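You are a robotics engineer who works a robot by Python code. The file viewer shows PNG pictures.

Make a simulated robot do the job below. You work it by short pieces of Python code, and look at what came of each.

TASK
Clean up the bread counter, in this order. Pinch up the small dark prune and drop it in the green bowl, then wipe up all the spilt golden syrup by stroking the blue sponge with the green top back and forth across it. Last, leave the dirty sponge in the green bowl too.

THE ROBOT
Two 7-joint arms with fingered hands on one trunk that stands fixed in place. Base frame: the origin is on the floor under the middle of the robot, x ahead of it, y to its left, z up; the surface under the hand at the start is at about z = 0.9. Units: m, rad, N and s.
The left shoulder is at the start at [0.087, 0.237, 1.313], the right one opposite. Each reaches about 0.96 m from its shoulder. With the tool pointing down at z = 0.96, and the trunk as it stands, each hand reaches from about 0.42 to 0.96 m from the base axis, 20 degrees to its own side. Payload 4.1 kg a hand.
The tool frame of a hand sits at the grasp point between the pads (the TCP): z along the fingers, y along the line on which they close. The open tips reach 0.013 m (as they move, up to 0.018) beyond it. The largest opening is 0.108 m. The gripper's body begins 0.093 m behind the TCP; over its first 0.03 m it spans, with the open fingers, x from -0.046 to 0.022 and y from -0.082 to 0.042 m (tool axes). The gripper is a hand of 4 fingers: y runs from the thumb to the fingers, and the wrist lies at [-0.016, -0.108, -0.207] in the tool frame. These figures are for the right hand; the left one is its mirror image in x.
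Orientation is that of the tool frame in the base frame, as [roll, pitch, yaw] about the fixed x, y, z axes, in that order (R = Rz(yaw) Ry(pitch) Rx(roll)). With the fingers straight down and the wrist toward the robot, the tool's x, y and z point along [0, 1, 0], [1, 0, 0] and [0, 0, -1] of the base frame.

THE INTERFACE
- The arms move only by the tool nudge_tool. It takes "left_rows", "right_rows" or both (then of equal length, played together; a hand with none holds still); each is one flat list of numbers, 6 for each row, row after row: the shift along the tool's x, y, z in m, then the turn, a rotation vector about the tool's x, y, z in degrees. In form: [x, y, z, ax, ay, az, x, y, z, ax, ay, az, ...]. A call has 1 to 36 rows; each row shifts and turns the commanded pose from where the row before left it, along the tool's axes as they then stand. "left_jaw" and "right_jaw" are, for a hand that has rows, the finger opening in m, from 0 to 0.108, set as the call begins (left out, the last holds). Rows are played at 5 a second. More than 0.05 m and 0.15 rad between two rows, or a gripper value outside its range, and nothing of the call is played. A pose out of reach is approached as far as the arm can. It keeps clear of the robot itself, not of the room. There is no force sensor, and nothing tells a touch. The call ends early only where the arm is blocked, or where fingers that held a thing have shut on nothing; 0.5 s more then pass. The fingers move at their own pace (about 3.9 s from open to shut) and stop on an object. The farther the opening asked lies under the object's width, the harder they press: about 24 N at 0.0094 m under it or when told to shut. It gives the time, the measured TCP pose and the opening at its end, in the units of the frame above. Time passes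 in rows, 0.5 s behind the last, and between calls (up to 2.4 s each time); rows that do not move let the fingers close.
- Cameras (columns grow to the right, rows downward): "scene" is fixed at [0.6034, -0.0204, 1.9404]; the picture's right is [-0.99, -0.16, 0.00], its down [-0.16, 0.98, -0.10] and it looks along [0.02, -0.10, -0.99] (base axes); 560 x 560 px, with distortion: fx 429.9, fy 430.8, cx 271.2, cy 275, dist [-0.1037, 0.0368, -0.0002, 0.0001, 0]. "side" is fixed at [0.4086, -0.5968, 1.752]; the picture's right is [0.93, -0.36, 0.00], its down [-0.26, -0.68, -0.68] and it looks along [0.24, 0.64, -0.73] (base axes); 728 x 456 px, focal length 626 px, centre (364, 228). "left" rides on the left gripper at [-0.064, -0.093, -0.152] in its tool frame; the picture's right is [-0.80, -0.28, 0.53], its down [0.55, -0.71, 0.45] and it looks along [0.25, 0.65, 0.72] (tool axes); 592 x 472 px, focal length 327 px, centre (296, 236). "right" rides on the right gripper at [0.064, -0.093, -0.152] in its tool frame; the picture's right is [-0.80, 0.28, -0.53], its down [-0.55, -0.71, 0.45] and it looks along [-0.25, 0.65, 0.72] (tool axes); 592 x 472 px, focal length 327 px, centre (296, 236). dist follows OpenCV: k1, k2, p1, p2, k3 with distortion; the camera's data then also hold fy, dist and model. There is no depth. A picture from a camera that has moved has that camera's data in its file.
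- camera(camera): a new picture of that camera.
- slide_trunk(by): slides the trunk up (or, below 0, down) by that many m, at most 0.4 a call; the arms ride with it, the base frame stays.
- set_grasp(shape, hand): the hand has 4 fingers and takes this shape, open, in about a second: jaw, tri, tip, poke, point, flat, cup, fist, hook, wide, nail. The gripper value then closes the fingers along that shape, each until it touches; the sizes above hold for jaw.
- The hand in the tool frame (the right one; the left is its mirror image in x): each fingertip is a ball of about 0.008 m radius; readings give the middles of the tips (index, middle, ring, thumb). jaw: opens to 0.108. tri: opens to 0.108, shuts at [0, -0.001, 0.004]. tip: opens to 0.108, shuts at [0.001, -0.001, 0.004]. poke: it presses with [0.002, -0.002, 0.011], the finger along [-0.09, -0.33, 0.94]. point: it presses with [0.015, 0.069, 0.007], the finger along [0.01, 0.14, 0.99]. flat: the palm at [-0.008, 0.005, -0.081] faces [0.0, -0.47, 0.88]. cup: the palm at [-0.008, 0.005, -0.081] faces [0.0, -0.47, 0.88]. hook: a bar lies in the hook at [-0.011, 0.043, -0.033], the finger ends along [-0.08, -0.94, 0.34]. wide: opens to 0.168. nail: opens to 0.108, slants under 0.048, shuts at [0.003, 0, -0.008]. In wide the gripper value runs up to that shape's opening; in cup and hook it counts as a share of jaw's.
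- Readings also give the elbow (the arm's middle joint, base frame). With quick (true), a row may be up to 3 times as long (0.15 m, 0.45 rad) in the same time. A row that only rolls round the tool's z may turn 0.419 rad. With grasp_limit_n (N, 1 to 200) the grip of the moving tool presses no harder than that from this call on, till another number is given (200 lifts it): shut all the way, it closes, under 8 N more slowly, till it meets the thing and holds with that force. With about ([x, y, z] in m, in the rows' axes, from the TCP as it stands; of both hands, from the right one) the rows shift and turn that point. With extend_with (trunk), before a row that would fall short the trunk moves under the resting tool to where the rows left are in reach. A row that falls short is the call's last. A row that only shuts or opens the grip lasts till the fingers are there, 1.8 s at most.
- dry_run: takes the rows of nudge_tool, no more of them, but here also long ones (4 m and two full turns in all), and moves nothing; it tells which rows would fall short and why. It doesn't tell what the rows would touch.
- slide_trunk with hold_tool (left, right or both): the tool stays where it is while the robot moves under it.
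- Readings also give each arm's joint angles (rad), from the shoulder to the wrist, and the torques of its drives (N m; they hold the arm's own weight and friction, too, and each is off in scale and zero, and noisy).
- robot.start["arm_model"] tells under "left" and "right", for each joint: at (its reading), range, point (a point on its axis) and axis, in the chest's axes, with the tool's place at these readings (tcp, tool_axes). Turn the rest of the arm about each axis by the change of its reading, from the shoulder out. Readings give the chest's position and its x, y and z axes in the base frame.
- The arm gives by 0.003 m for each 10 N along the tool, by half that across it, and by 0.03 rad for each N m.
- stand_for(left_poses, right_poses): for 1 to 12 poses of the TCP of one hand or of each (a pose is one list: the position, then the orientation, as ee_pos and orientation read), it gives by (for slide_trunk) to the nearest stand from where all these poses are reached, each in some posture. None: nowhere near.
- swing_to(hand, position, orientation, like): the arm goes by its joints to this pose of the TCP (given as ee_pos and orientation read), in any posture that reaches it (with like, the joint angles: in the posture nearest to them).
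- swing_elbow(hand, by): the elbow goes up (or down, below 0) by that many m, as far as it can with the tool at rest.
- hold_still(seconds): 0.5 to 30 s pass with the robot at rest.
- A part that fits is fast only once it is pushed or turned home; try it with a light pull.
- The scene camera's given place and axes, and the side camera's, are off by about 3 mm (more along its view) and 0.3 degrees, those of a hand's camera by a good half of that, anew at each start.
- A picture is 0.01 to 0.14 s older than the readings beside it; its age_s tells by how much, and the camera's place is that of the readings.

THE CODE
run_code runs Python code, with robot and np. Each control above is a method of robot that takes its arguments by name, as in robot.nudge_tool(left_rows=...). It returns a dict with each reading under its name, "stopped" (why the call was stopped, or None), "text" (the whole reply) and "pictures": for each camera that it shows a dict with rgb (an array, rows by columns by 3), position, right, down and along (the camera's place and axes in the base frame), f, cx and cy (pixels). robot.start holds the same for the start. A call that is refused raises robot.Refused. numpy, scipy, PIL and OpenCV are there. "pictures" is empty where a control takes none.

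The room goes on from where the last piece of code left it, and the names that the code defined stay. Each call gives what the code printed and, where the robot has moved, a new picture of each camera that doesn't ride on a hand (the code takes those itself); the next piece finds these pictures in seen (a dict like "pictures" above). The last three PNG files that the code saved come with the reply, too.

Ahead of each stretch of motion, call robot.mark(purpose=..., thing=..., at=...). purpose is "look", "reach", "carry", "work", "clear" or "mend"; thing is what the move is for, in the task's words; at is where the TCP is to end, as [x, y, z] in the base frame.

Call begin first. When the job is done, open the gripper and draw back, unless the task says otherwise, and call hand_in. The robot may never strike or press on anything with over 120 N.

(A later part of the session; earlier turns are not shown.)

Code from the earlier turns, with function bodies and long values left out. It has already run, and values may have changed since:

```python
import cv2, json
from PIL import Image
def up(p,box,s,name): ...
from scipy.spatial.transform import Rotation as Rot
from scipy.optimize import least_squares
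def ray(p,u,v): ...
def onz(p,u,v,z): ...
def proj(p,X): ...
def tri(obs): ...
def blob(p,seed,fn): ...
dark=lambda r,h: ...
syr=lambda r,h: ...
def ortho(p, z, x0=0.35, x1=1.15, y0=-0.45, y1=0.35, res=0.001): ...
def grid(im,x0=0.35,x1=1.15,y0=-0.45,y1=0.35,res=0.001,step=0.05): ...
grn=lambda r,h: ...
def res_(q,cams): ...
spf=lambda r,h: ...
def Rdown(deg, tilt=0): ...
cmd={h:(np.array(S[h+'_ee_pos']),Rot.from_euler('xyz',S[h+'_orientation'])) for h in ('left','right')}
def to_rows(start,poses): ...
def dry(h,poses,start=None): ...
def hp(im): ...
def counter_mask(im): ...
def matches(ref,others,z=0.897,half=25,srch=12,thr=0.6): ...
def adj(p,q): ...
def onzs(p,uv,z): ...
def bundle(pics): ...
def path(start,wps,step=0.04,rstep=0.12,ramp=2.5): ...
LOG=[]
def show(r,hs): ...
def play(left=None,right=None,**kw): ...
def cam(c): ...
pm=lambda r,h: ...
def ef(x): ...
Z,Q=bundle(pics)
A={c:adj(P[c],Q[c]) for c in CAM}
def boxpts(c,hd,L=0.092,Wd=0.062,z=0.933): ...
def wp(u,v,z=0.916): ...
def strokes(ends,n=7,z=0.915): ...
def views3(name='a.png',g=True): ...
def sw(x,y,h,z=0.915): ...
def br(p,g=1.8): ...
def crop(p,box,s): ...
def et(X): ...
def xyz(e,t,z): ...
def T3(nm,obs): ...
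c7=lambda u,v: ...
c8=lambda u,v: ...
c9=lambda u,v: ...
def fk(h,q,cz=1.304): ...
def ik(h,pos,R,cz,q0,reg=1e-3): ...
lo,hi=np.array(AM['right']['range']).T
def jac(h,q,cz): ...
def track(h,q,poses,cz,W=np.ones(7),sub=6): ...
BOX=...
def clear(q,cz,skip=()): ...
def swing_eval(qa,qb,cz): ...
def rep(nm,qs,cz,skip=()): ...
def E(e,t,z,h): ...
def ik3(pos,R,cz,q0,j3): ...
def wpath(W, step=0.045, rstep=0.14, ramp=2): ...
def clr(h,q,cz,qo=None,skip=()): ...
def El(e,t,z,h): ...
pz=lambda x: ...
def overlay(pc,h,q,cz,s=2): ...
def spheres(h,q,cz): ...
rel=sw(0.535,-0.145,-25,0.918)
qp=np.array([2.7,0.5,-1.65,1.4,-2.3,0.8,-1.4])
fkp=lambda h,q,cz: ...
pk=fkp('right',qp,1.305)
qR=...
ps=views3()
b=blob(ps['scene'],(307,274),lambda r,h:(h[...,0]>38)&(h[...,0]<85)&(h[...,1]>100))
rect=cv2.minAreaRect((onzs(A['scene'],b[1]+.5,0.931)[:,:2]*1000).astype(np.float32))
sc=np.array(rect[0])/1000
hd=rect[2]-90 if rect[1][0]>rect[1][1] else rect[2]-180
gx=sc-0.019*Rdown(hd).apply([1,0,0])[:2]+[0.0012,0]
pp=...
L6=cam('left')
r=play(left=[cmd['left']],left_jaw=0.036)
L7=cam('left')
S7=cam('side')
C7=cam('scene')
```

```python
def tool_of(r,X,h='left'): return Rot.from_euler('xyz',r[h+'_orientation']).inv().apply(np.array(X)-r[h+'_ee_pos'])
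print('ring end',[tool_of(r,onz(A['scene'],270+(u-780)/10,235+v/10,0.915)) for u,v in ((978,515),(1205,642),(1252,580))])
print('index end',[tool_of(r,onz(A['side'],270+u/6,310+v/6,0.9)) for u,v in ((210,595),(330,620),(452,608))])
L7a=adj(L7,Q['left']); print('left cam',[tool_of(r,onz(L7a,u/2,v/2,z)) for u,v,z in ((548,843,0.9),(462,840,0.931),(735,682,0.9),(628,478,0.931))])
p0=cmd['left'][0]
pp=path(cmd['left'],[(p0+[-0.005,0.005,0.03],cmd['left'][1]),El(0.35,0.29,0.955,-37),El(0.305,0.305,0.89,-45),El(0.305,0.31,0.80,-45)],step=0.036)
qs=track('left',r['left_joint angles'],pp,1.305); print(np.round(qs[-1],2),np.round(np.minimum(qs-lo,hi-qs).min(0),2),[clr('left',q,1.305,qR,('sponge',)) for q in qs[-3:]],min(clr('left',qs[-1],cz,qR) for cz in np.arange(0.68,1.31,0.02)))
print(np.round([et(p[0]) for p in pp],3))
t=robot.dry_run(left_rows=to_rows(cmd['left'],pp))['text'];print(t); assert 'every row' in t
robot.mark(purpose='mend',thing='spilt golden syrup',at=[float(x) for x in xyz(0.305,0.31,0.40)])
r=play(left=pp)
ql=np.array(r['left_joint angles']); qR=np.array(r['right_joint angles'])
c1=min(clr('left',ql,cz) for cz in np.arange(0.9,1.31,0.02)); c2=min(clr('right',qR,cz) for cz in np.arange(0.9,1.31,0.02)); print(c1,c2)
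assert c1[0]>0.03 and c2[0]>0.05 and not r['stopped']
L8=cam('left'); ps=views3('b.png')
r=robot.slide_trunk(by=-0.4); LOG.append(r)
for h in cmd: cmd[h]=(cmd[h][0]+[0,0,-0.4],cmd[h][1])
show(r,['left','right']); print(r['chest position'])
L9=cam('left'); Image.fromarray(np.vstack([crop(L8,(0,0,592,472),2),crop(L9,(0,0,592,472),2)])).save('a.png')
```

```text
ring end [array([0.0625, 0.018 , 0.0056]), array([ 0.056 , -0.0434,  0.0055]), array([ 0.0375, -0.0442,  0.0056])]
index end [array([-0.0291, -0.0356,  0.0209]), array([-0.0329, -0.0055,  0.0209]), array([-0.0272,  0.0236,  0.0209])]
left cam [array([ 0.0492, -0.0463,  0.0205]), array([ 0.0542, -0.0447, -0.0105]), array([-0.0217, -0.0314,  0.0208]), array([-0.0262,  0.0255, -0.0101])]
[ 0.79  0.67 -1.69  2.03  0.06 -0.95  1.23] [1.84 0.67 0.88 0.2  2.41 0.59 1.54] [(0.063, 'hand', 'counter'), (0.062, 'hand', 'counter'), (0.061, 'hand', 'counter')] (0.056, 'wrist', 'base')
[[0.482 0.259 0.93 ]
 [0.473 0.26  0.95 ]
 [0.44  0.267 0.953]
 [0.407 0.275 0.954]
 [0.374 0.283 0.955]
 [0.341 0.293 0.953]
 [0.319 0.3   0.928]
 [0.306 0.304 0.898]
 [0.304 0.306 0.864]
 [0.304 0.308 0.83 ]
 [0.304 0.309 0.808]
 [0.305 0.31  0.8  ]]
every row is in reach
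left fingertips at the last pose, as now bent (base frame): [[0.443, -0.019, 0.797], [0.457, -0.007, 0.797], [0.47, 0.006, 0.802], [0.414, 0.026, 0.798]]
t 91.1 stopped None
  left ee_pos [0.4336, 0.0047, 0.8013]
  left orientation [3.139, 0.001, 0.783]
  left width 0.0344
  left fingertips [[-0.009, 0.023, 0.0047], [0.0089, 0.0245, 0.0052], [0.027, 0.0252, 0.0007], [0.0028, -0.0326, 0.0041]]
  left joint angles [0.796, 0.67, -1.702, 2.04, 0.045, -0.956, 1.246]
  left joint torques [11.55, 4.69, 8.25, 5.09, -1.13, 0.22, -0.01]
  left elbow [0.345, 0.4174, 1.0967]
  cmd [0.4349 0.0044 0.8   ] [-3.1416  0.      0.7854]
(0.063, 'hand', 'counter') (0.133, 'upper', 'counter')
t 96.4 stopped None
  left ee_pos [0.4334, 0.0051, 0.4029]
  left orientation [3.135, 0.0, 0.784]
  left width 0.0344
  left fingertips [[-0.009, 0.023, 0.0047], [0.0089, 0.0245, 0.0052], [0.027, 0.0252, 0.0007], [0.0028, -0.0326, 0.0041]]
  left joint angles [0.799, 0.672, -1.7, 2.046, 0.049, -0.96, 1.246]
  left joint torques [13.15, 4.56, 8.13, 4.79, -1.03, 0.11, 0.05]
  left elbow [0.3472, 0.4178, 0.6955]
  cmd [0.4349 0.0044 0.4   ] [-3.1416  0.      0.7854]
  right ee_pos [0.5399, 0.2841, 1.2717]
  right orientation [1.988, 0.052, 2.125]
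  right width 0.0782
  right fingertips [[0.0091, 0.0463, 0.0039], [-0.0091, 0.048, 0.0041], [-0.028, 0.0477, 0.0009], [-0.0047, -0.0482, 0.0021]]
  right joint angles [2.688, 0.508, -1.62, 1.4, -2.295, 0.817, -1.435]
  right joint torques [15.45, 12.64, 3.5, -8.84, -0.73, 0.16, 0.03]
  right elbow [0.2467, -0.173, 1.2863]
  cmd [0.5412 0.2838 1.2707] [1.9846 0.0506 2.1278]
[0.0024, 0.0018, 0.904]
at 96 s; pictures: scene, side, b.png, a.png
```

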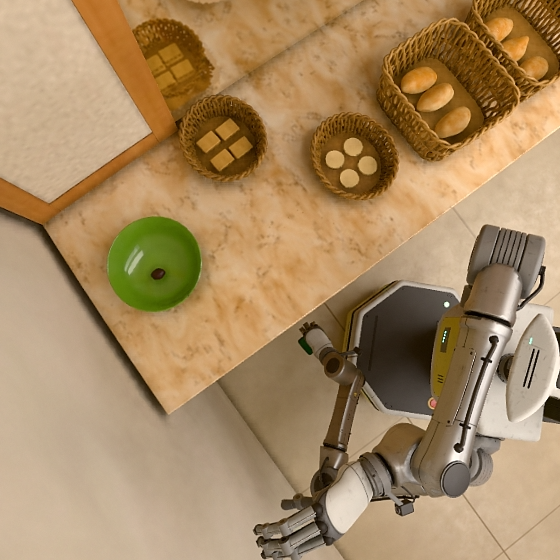

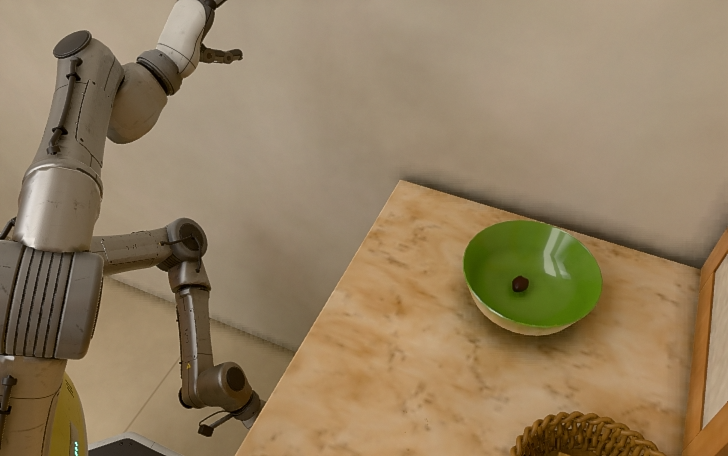

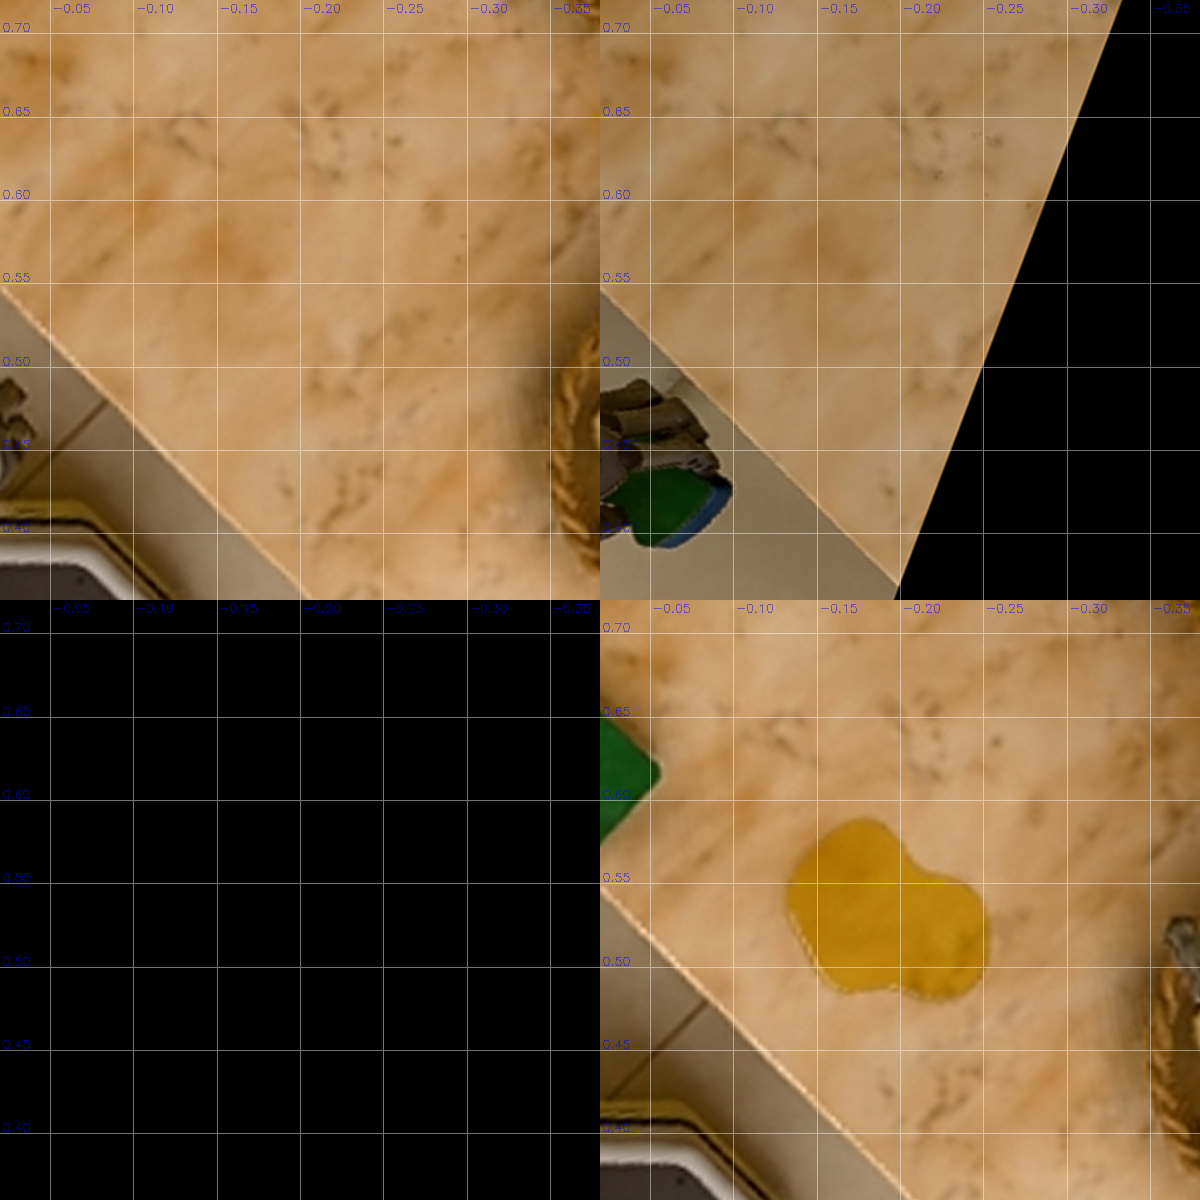

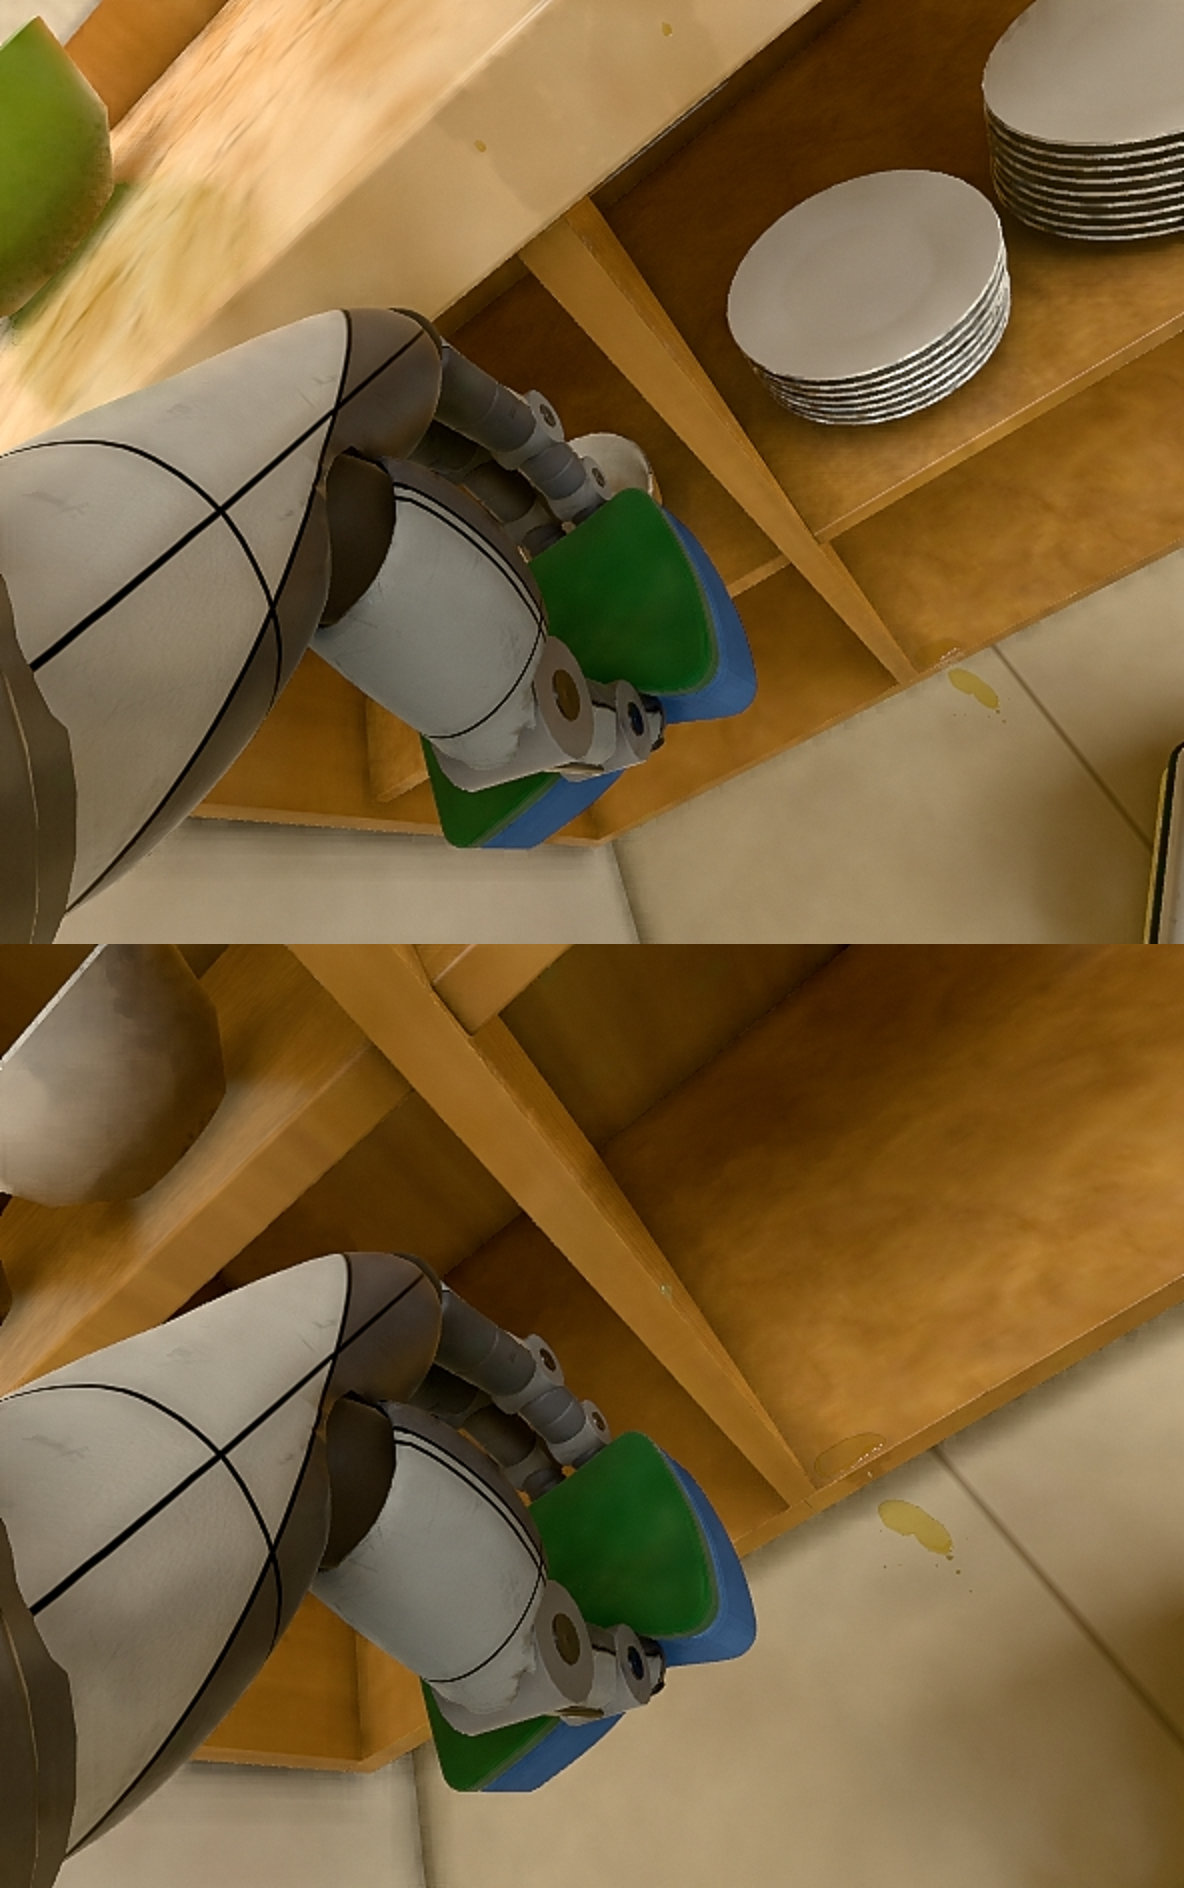

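```python
robot.mark(purpose='mend',thing='spilt golden syrup',at=[float(x) for x in xyz(0.305,0.31,0.19)])
r=robot.slide_trunk(by=-0.21); LOG.append(r)
for h in cmd: cmd[h]=(cmd[h][0]+[0,0,-0.21],cmd[h][1])
show(r,['left','right']); print(r['chest position'])
L10=cam('left'); up(L10,(0,0,592,472),2,'a.png'); print(L10['position'],L9['position'],L8['position'])
up(L9,(370,230,510,340),7,'b.png')
```

```text
t 99.5 stopped None
  left ee_pos [0.4323, 0.004, 0.1913]
  left orientation [3.135, 0.0, 0.784]
  left width 0.0344
  left fingertips [[-0.009, 0.023, 0.0047], [0.0089, 0.0245, 0.0052], [0.027, 0.0252, 0.0007], [0.0028, -0.0326, 0.0041]]
  left joint angles [0.799, 0.672, -1.7, 2.044, 0.049, -0.958, 1.246]
  left joint torques [12.33, 4.14, 7.74, 3.79, -1.18, 0.21, 0.05]
  left elbow [0.3436, 0.4188, 0.483]
  cmd [0.4349 0.0044 0.19  ] [-3.1416  0.      0.7854]
  right ee_pos [0.5391, 0.2832, 1.0607]
  right orientation [1.987, 0.054, 2.124]
  right width 0.0782
  right fingertips [[0.0091, 0.0463, 0.0039], [-0.0091, 0.048, 0.0041], [-0.028, 0.0477, 0.0009], [-0.0047, -0.0482, 0.0021]]
  right joint angles [2.686, 0.51, -1.618, 1.403, -2.297, 0.819, -1.435]
  right joint torques [14.02, 12.66, 3.22, -8.62, -0.83, 0.22, 0.22]
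  right elbow [0.2465, -0.1746, 1.0741]
  cmd [0.5412 0.2838 1.0607] [1.9846 0.0506 2.1278]
[0.0018, 0.0022, 0.6934]
[0.3226 0.0247 0.3443] [0.3216 0.025  0.5531] [0.3239 0.0243 0.9528]
at 99 s; pictures: scene, side, a.png, b.png
```

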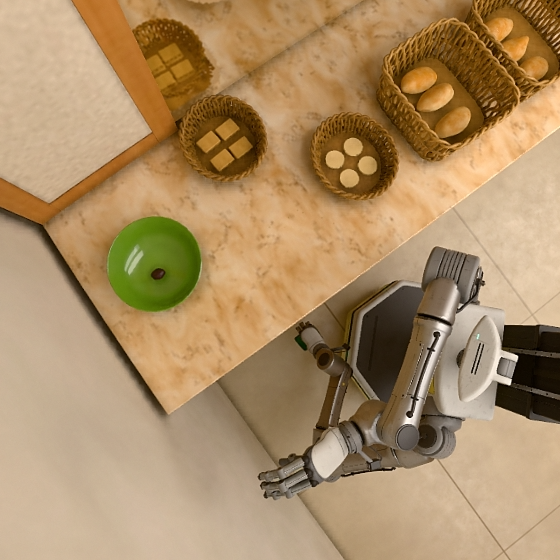

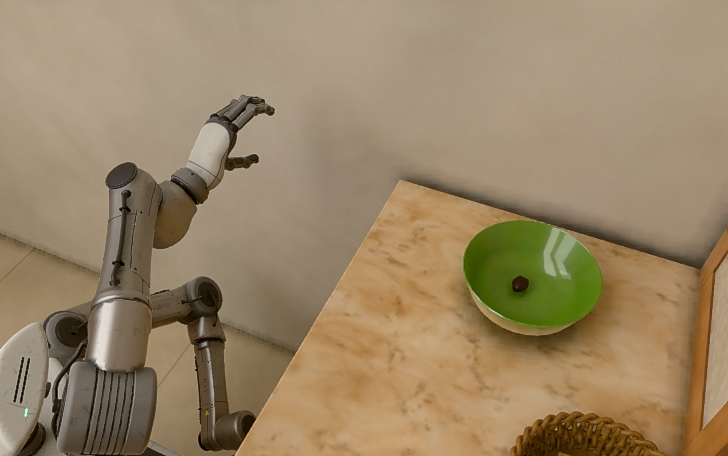

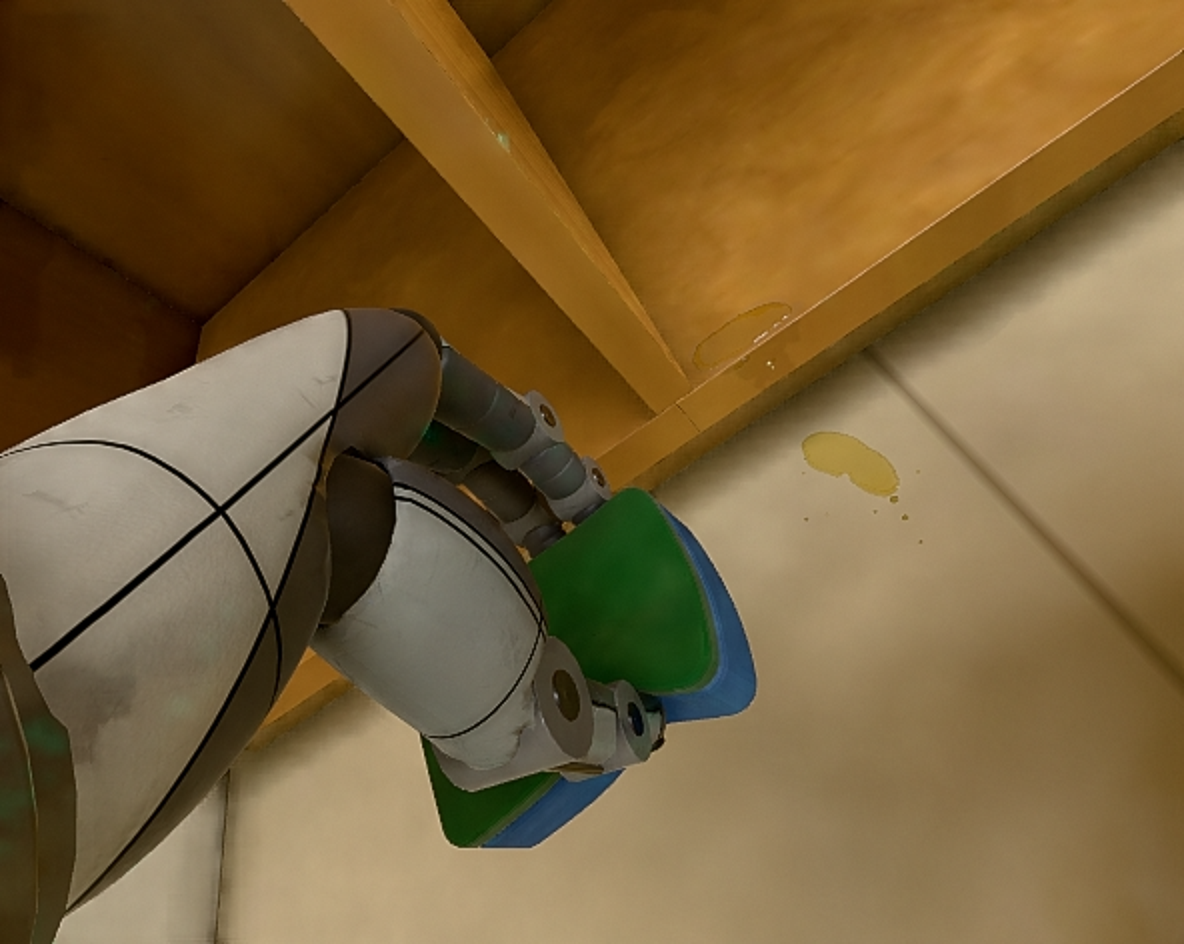

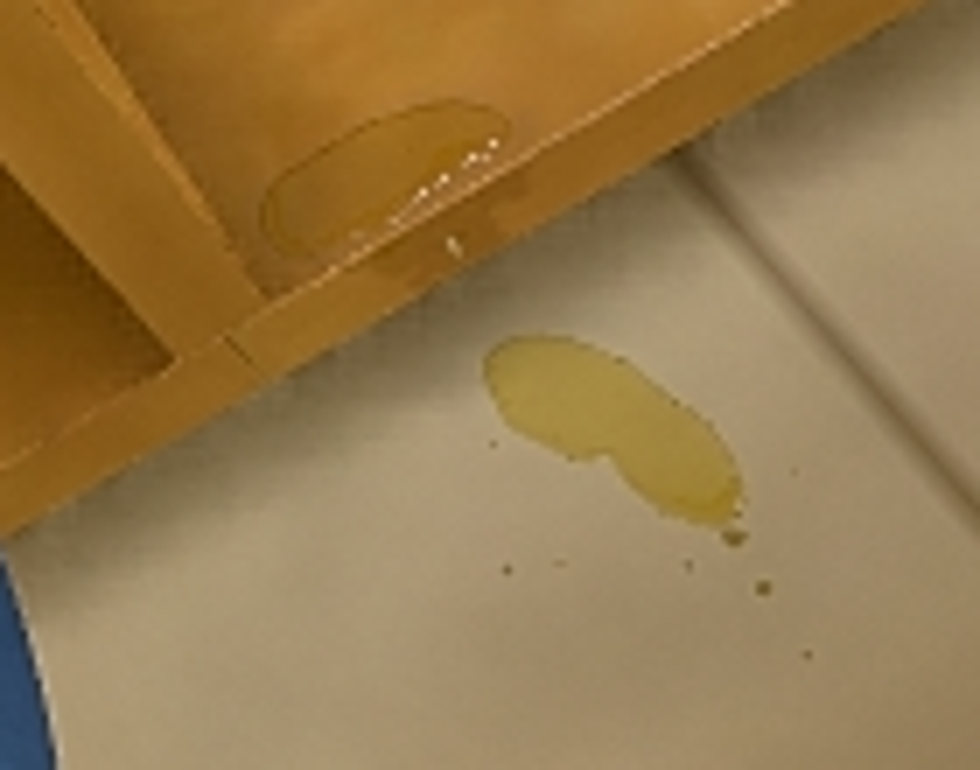

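```python
up(L10,(310,135,470,285),7,'a.png'); up(L8,(435,305,525,375),11,'b.png')
for nm,qq in (('raw',np.zeros(6)),('adj',Q['left'])):
    a8,a9,a10=[adj(p,qq) for p in (L8,L9,L10)]
    k9=lambda u,v:(a9,370+u/7,230+v/7); k10=lambda u,v:(a10,u/2,v/2)
    print(nm)
    X1=T3('div right foot',[k9(270,302),k10(693,390),(a8,917/2,672/2),c7(185,348),c8(705,346),c9(1250,360)])
    T3('div right foot',[k9(270,302),k10(693,390),(a8,917/2,672/2)])
    T3('div left foot',[k9(176,361),k10(656,414),(a8,899/2,683/2)])
    T3('seam top',[k9(227,335),k10(677,404)]); T3('seam bot',[k9(262,372),k10(698,431)])
    T3('speck',[k9(763,588),k10(905.5,517.5)]); T3('speck',[k9(507,570),k10(806,519.5)]); T3('speck',[k9(807,655),k10(920.5,542)])
    print('floor',np.round([et(onz(*k10(u,v),0))[:2] for u,v in ((802,447),(818,433),(850,436),(885,458),(899,485),(880,496),(850,478),(815,469))],3).tolist())
    print('shelf',np.round([et(onz(*k10(u,v),X1[2]))[:2] for u,v in ((694,360),(703,342),(735,319),(770,303),(791,309),(760,343),(705,370),(1183,50),(850,282))],3).tolist())
Rm=Rot.from_euler('xyz',r['left_orientation'])
print('sponge',[tool_of(r,onz(a10,u/2,v/2,r['left_ee_pos'][2]+z)) for u,v,z in ((532,848,-0.0205),(455,846,0.0105),(750,708,-0.0205),(640,488,0.0105))])
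S10=cam('side'); C10=cam('scene')
Image.fromarray(crop(br(C10,1.5),(280,310,340,370),14)).save('c.png')
```

```text
raw
div right foot [ 0.4905 -0.1215  0.1089] etz [0.4333 0.26   0.1089] [0.0009, 0.0033, 0.0049, 0.0019, 0.0023, 0.0021]
div right foot [ 0.4957 -0.1244  0.101 ] etz [0.439  0.2617 0.101 ] [0.0022, 0.0022, 0.002]
div left foot [ 0.5099 -0.1066  0.1047] etz [0.4365 0.2843 0.1047] [0.0022, 0.0013, 0.0014]
seam top [ 0.4977 -0.1112  0.1089] etz [0.4311 0.2724 0.1089] [0.0009, 0.0009]
seam bot [ 0.5    -0.113   0.0799] etz [0.434  0.2728 0.0799] [0.0016, 0.0016]
speck [ 0.4127 -0.1121  0.0013] etz [0.3715 0.2118 0.0013] [0.0009, 0.0009]
speck [ 0.4624 -0.1016  0.004 ] etz [0.3993 0.2543 0.004 ] [0.0012, 0.0012]
speck [ 0.4023 -0.0996  0.003 ] etz [0.3553 0.2133 0.003 ] [0.0013, 0.0013]
floor [[0.445, 0.234], [0.447, 0.222], [0.433, 0.209], [0.409, 0.202], [0.39, 0.205], [0.39, 0.216], [0.409, 0.223], [0.427, 0.235]]
shelf [[0.449, 0.255], [0.456, 0.247], [0.456, 0.228], [0.451, 0.21], [0.439, 0.205], [0.433, 0.225], [0.439, 0.253], [0.432, 0.031], [0.432, 0.179]]
adj
div right foot [ 0.4893 -0.1213  0.1072] etz [0.4323 0.2593 0.1072] [0.0018, 0.0026, 0.0014, 0.0009, 0.0011, 0.0013]
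div right foot [ 0.4895 -0.1208  0.1078] etz [0.432  0.2599 0.1078] [0.002, 0.002, 0.0018]
div left foot [ 0.5036 -0.1031  0.1114] etz [0.4296 0.2823 0.1114] [0.002, 0.001, 0.0012]
seam top [ 0.4919 -0.1082  0.1148] etz [0.4249 0.2705 0.1148] [0.0008, 0.0008]
seam bot [ 0.4941 -0.1099  0.0859] etz [0.4277 0.2708 0.0859] [0.0015, 0.0015]
speck [ 0.4068 -0.1085  0.009 ] etz [0.3648 0.2102 0.009 ] [0.0009, 0.0009]
speck [ 0.4563 -0.0982  0.0111] etz [0.3926 0.2524 0.0111] [0.0011, 0.0011]
speck [ 0.3964 -0.096   0.011 ] etz [0.3486 0.2117 0.011 ] [0.0013, 0.0013]
floor [[0.442, 0.232], [0.445, 0.22], [0.431, 0.206], [0.406, 0.199], [0.387, 0.202], [0.387, 0.214], [0.407, 0.221], [0.424, 0.233]]
shelf [[0.45, 0.253], [0.457, 0.245], [0.457, 0.225], [0.452, 0.208], [0.44, 0.202], [0.434, 0.223], [0.44, 0.252], [0.433, 0.023], [0.433, 0.175]]
sponge [array([ 0.0584, -0.0446,  0.0202]), array([ 0.0604, -0.0443, -0.0108]), array([-0.0196, -0.0386,  0.0202]), array([-0.0253,  0.0214, -0.0104])]
at 99 s; pictures: a.png, b.png, c.png
```

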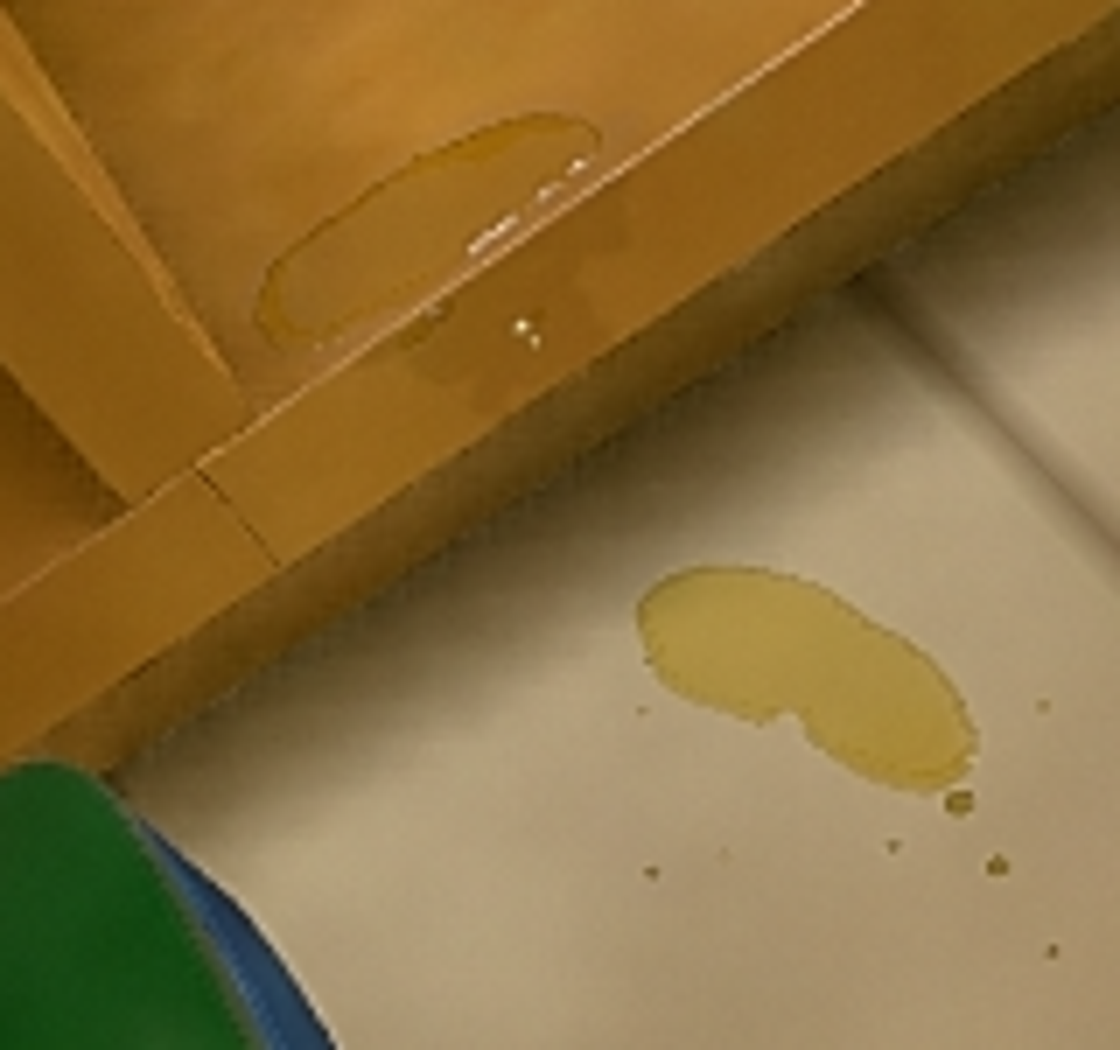

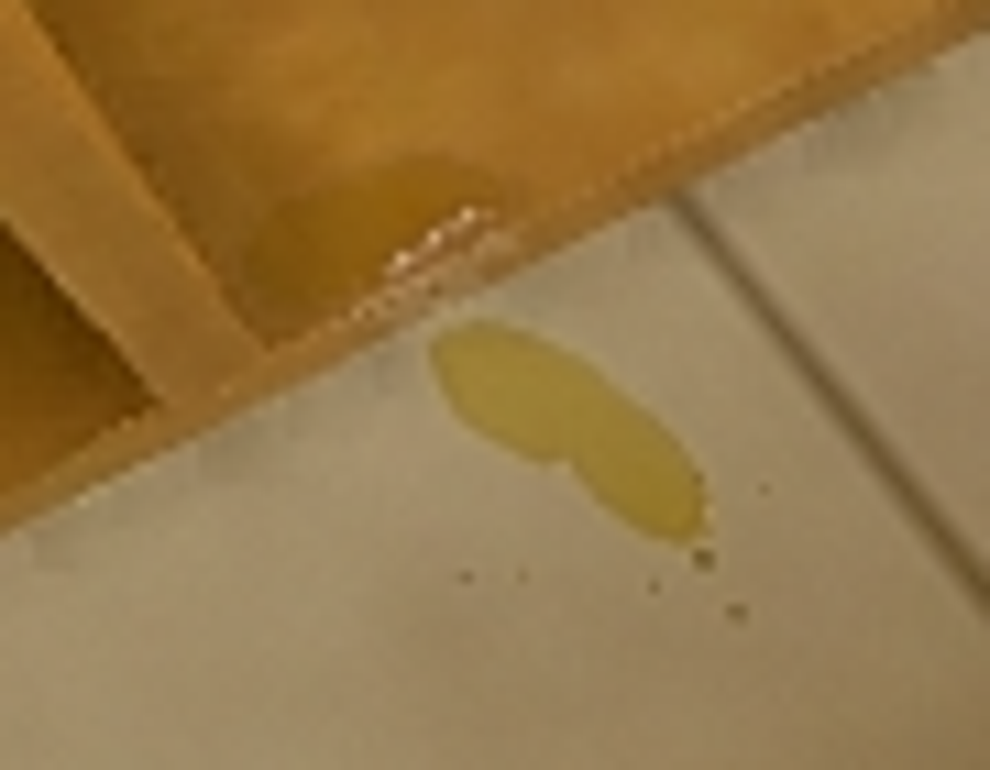

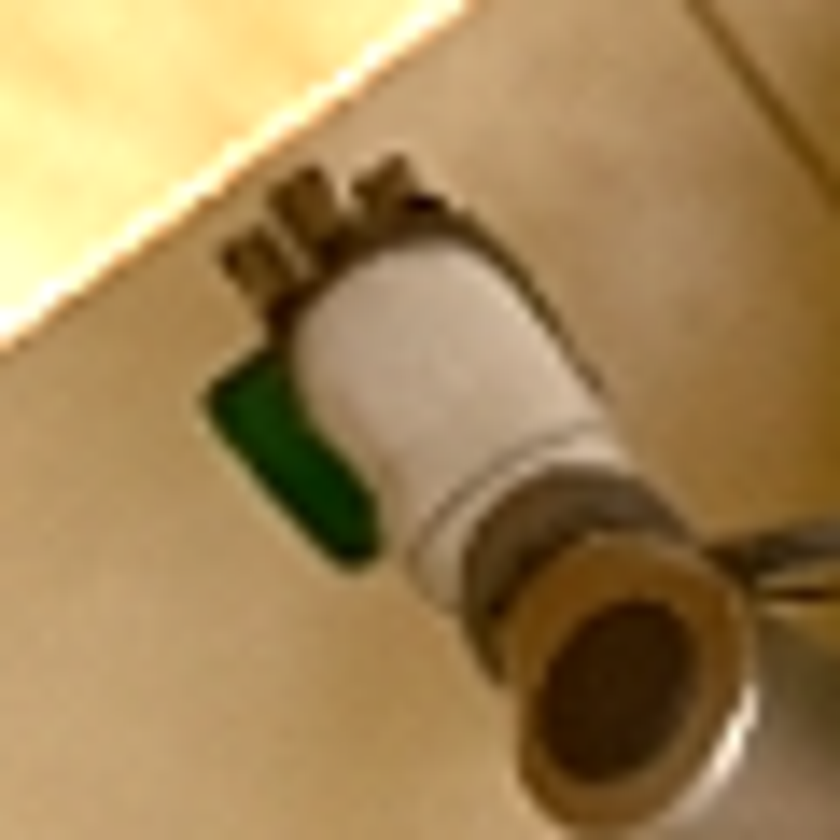

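```python
BOX['bot']=([0.432,-2,0.075],[1,0.74,0.108]); CZ=0.694
pp=path(cmd['left'],[El(0.345,0.225,0.18,-45),El(0.385,0.196,0.165,-45),El(0.432,0.195,0.142,-45)],step=0.028)
qs=track('left',r['left_joint angles'],pp,CZ); print(np.round(qs[-1],2),[clr('left',q,CZ,None,('sponge',)) for q in qs])
HB=np.array([[x,y,0] for x in (-0.03,0.051) for y in (-0.05,0.065)]+[[0.064,0.02,0]])
for p,R_ in pp: print(np.round(et(p),3),np.round(et(p+R_.apply(HB[3]))[:2],3))
t=robot.dry_run(left_rows=to_rows(cmd['left'],pp+[El(0.432,0.195,0.121,-45),El(0.475,0.195,0.121,-45)]))['text'];print(t); assert 'every row' in t
robot.mark(purpose='mend',thing='spilt golden syrup',at=[float(x) for x in pp[-1][0]])
r=play(left=pp); print(et(r['left_ee_pos']))
L11=cam('left'); up(L11,(0,0,592,472),2,'a.png'); print(et(L11['position']))
```

```text
[ 0.82  0.2  -1.69  1.59  0.13 -0.97  1.25] [(0.068, 'wrist', 'base'), (0.065, 'wrist', 'base'), (0.06, 'wrist', 'base'), (0.056, 'wrist', 'base'), (0.051, 'wrist', 'base'), (0.042, 'hand', 'div'), (0.034, 'hand', 'div'), (0.024, 'hand', 'div'), (0.017, 'hand', 'div'), (0.015, 'hand', 'div')]
[0.307 0.302 0.19 ] [0.372 0.353]
[0.311 0.284 0.189] [0.376 0.335]
[0.32  0.261 0.187] [0.385 0.312]
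[0.333 0.239 0.183] [0.398 0.29 ]
[0.35  0.221 0.179] [0.415 0.271]
[0.369 0.206 0.172] [0.434 0.256]
[0.39  0.194 0.163] [0.455 0.245]
[0.412 0.192 0.152] [0.477 0.242]
[0.427 0.194 0.145] [0.492 0.245]
[0.432 0.195 0.142] [0.497 0.246]
every row is in reach
left fingertips at the last pose, as now bent (base frame): [[0.484, -0.221, 0.117], [0.496, -0.208, 0.117], [0.51, -0.196, 0.122], [0.453, -0.173, 0.119]]
t 102.3 stopped None
  left ee_pos [0.4414, -0.1671, 0.1439]
  left orientation [3.137, 0.0, 0.784]
  left width 0.0344
  left fingertips [[-0.009, 0.023, 0.0047], [0.0089, 0.0245, 0.0052], [0.027, 0.0252, 0.0007], [0.0028, -0.0326, 0.0041]]
  left joint angles [0.81, 0.209, -1.677, 1.607, 0.12, -0.981, 1.241]
  left joint torques [13.11, 0.6, 9.06, 3.35, -1.04, 0.09, 0.02]
  left elbow [0.3573, 0.2517, 0.4303]
  cmd [ 0.4437 -0.1667  0.142 ] [-3.1416  0.      0.7854]
[0.4307 0.1931 0.1439]
[0.3364 0.1311 0.2945]
at 102 s; pictures: scene, side, a.png
```

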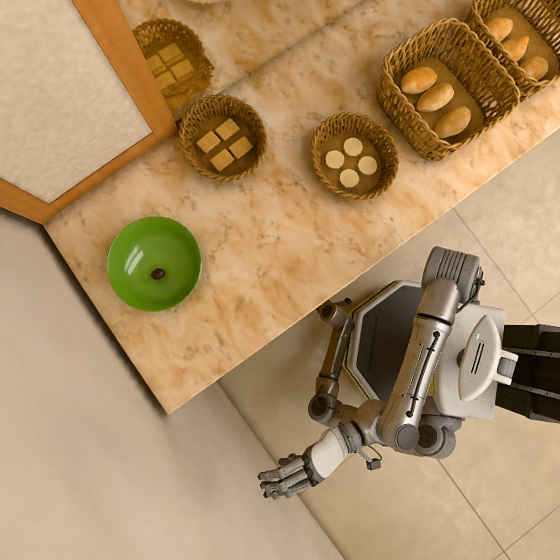

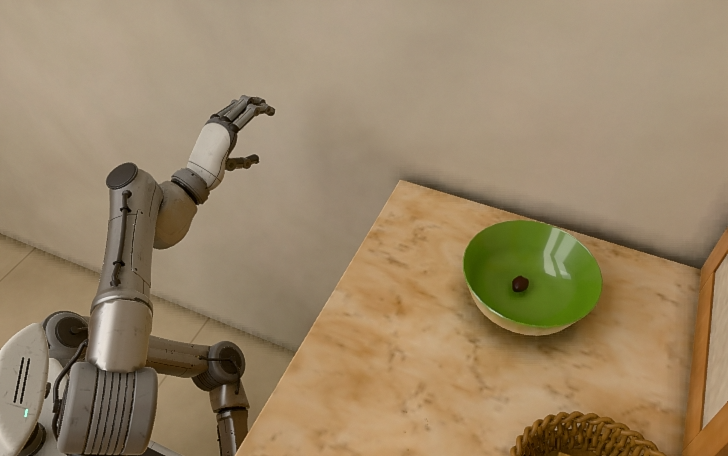

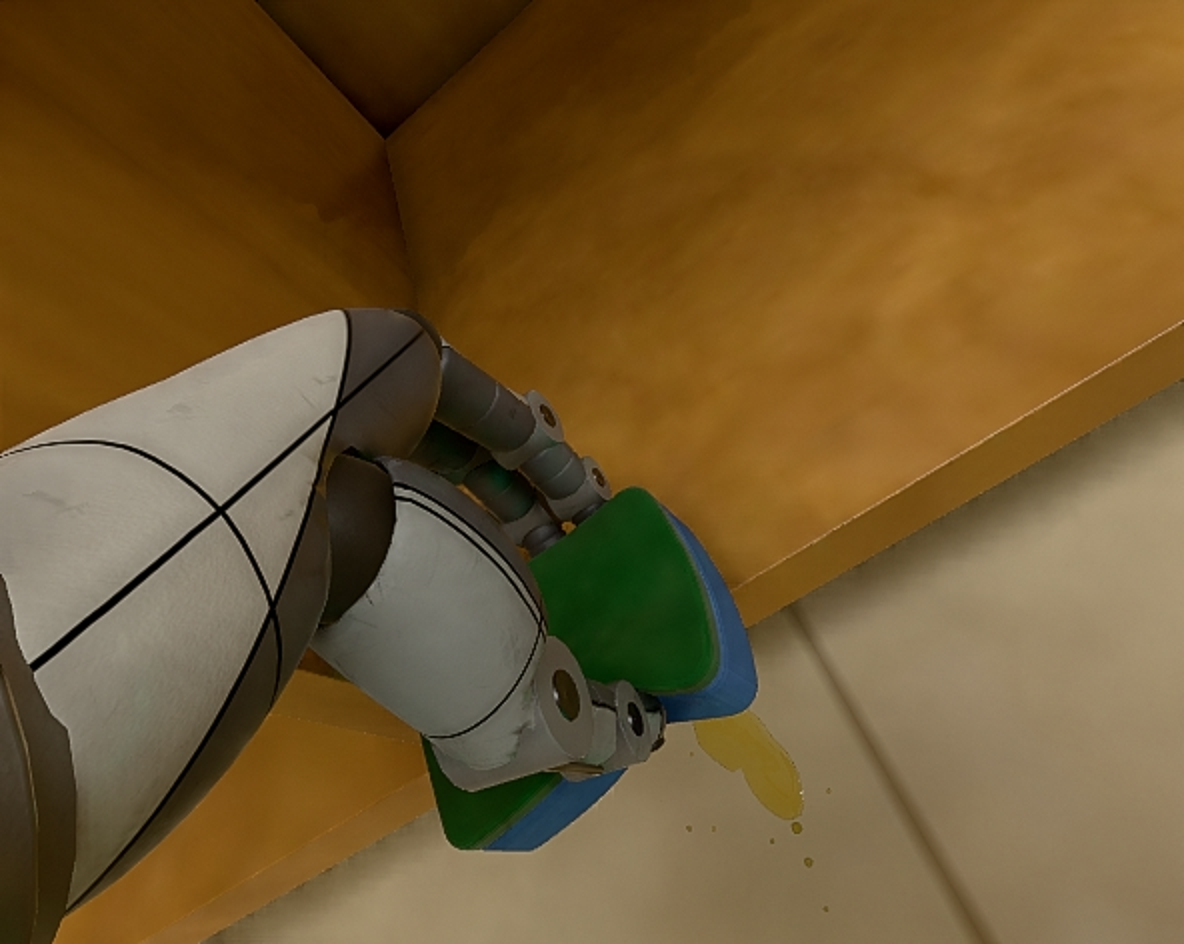

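```python
PIC=[L9,L10,L11]
specks=[[(370+763/7,230+588/7),(310+997/7,135+866/7),(809/2,862/2)],[(370+507/7,230+570/7),(310+652/7,135+873/7),(689.5/2,828.5/2)],[(370+807/7,230+655/7),(310+1052/7,135+951/7),(826/2,909.5/2)],[(370+733/7,230+538/7),(310+959/7,135+802/7),(797/2,828.5/2)],[(370+795/7,230+470/7),(310+1043/7,135+706/7),(829/2,791/2)]]
edge=[[(370+270/7,230+302/7),(370+788/7,230+1/7),(370+1/7,230+465/7)],[(310+197/7,135+466/7),(310+862/7,135+1/7),(1183/2,50/2)],[(733/2,590/2),(1183/2,321/2),(960/2,454/2)]]
def f(x):
    out=list(x[:6]/np.array([.0012,.0012,.003,.003,.003,.003]))+list(x[6:24]/np.tile([.0008]*3+[.001]*3,3))
    for i,p in enumerate(PIC):
        a=adj(p,x[:6]+x[6+6*i:12+6*i])
        for j,s_ in enumerate(specks): out+=list((proj(a,xyz(x[26+2*j],x[27+2*j],0.0003))[0]-s_[i])/0.4)
        for uv in edge[i]: out.append((et(onz(a,*uv,x[25]))[0]-x[24])/0.0007)
    return np.array(out)
s=least_squares(f,np.r_[np.zeros(24),0.433,0.106,0.37,0.21,0.4,0.25,0.355,0.21,0.385,0.21,0.39,0.19],x_scale=0.001)
cov=np.linalg.inv(s.jac.T@s.jac); print(s.x[:6],s.x[24:26],np.sqrt(np.diag(cov))[24:26],s.fun.std(),s.x[26:])
QL=s.x[:6]; ZS=s.x[25]; ES=s.x[24]
a10=adj(L10,QL+s.x[12:18]); print('div',et(onz(a10,310+257/7,135+417/7,ZS)))
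```

```text
[-0.0002 -0.0002 -0.002  -0.0005 -0.0011  0.0008] [0.4319 0.1087] [0.0021 0.0017] 0.35960896808757226 [0.3714 0.2116 0.4004 0.2544 0.3556 0.2131 0.3833 0.2103 0.3901 0.1918]
div [0.4329 0.2619 0.1087]
at 102 s; pictures: none, as the robot has not moved
```

```python
p1=path(cmd['left'],[El(0.433,0.197,0.1265,-45)],step=0.008,ramp=1.2)
p2=path(p1[-1],[El(0.445,0.1975,0.124,-45),El(0.478,0.1975,0.124,-45)],step=0.0024,ramp=1)
p3=path(p2[-1],[El(0.455,0.196,0.124,-45)],step=0.005,ramp=1)
p4=path(p3[-1],[El(0.448,0.192,0.147,-45),El(0.36,0.2,0.152,-45),El(0.33,0.25,0.145,-45),El(0.325,0.29,0.13,-48)],step=0.028)
qs=track('left',r['left_joint angles'],p1+p2+p3+p4,CZ); print(len(p1+p2+p3),min(clr('left',q,CZ,None,('sponge','hand')) for q in qs))
for p,R_ in p4: print(np.round(et(p),3),np.round(et(p+R_.apply(HB[3]))[:2],3))
t=robot.dry_run(left_rows=to_rows(cmd['left'],p1+p2[-1:]+p3[-1:]+p4))['text'];print(t); assert 'every row' in t
robot.mark(purpose='mend',thing='spilt golden syrup',at=[float(x) for x in p3[-1][0]])
r=play(left=p1+p2+p3); print(et(r['left_ee_pos']))
L12=cam('left'); up(L12,(0,0,592,472),2,'a.png'); print(et(L12['position']))
```

```text
29 (0.018, 'wrist', 'base')
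[0.453 0.195 0.133] [0.519 0.246]
[0.444 0.191 0.148] [0.51  0.242]
[0.417 0.187 0.15 ] [0.482 0.238]
[0.39  0.189 0.152] [0.455 0.239]
[0.364 0.197 0.152] [0.429 0.248]
[0.346 0.218 0.151] [0.411 0.269]
[0.333 0.242 0.147] [0.398 0.293]
[0.326 0.268 0.14 ] [0.391 0.318]
[0.325 0.284 0.133] [0.392 0.332]
[0.325 0.29  0.13 ] [0.393 0.337]
every row is in reach
left fingertips at the last pose, as now bent (base frame): [[0.443, -0.048, 0.126], [0.457, -0.036, 0.126], [0.471, -0.025, 0.13], [0.415, 0.001, 0.128]]
t 108.4 stopped None
  left ee_pos [0.4599, -0.1836, 0.1278]
  left orientation [3.134, -0.001, 0.783]
  left width 0.0358
  left fingertips [[-0.009, 0.023, 0.0047], [0.0089, 0.0245, 0.0052], [0.0272, 0.0271, 0.0008], [0.0033, -0.0306, 0.003]]
  left joint angles [0.826, 0.15, -1.686, 1.471, 0.14, -0.899, 1.241]
  left joint torques [11.95, 0.35, 7.21, 2.87, -0.55, -0.4, -0.05]
  left elbow [0.3607, 0.2298, 0.4309]
  cmd [ 0.4607 -0.1822  0.124 ] [-3.1416  0.      0.7854]
[0.4554 0.1945 0.1278]
[0.3615 0.1319 0.278 ]
at 109 s; pictures: scene, side, a.png
```

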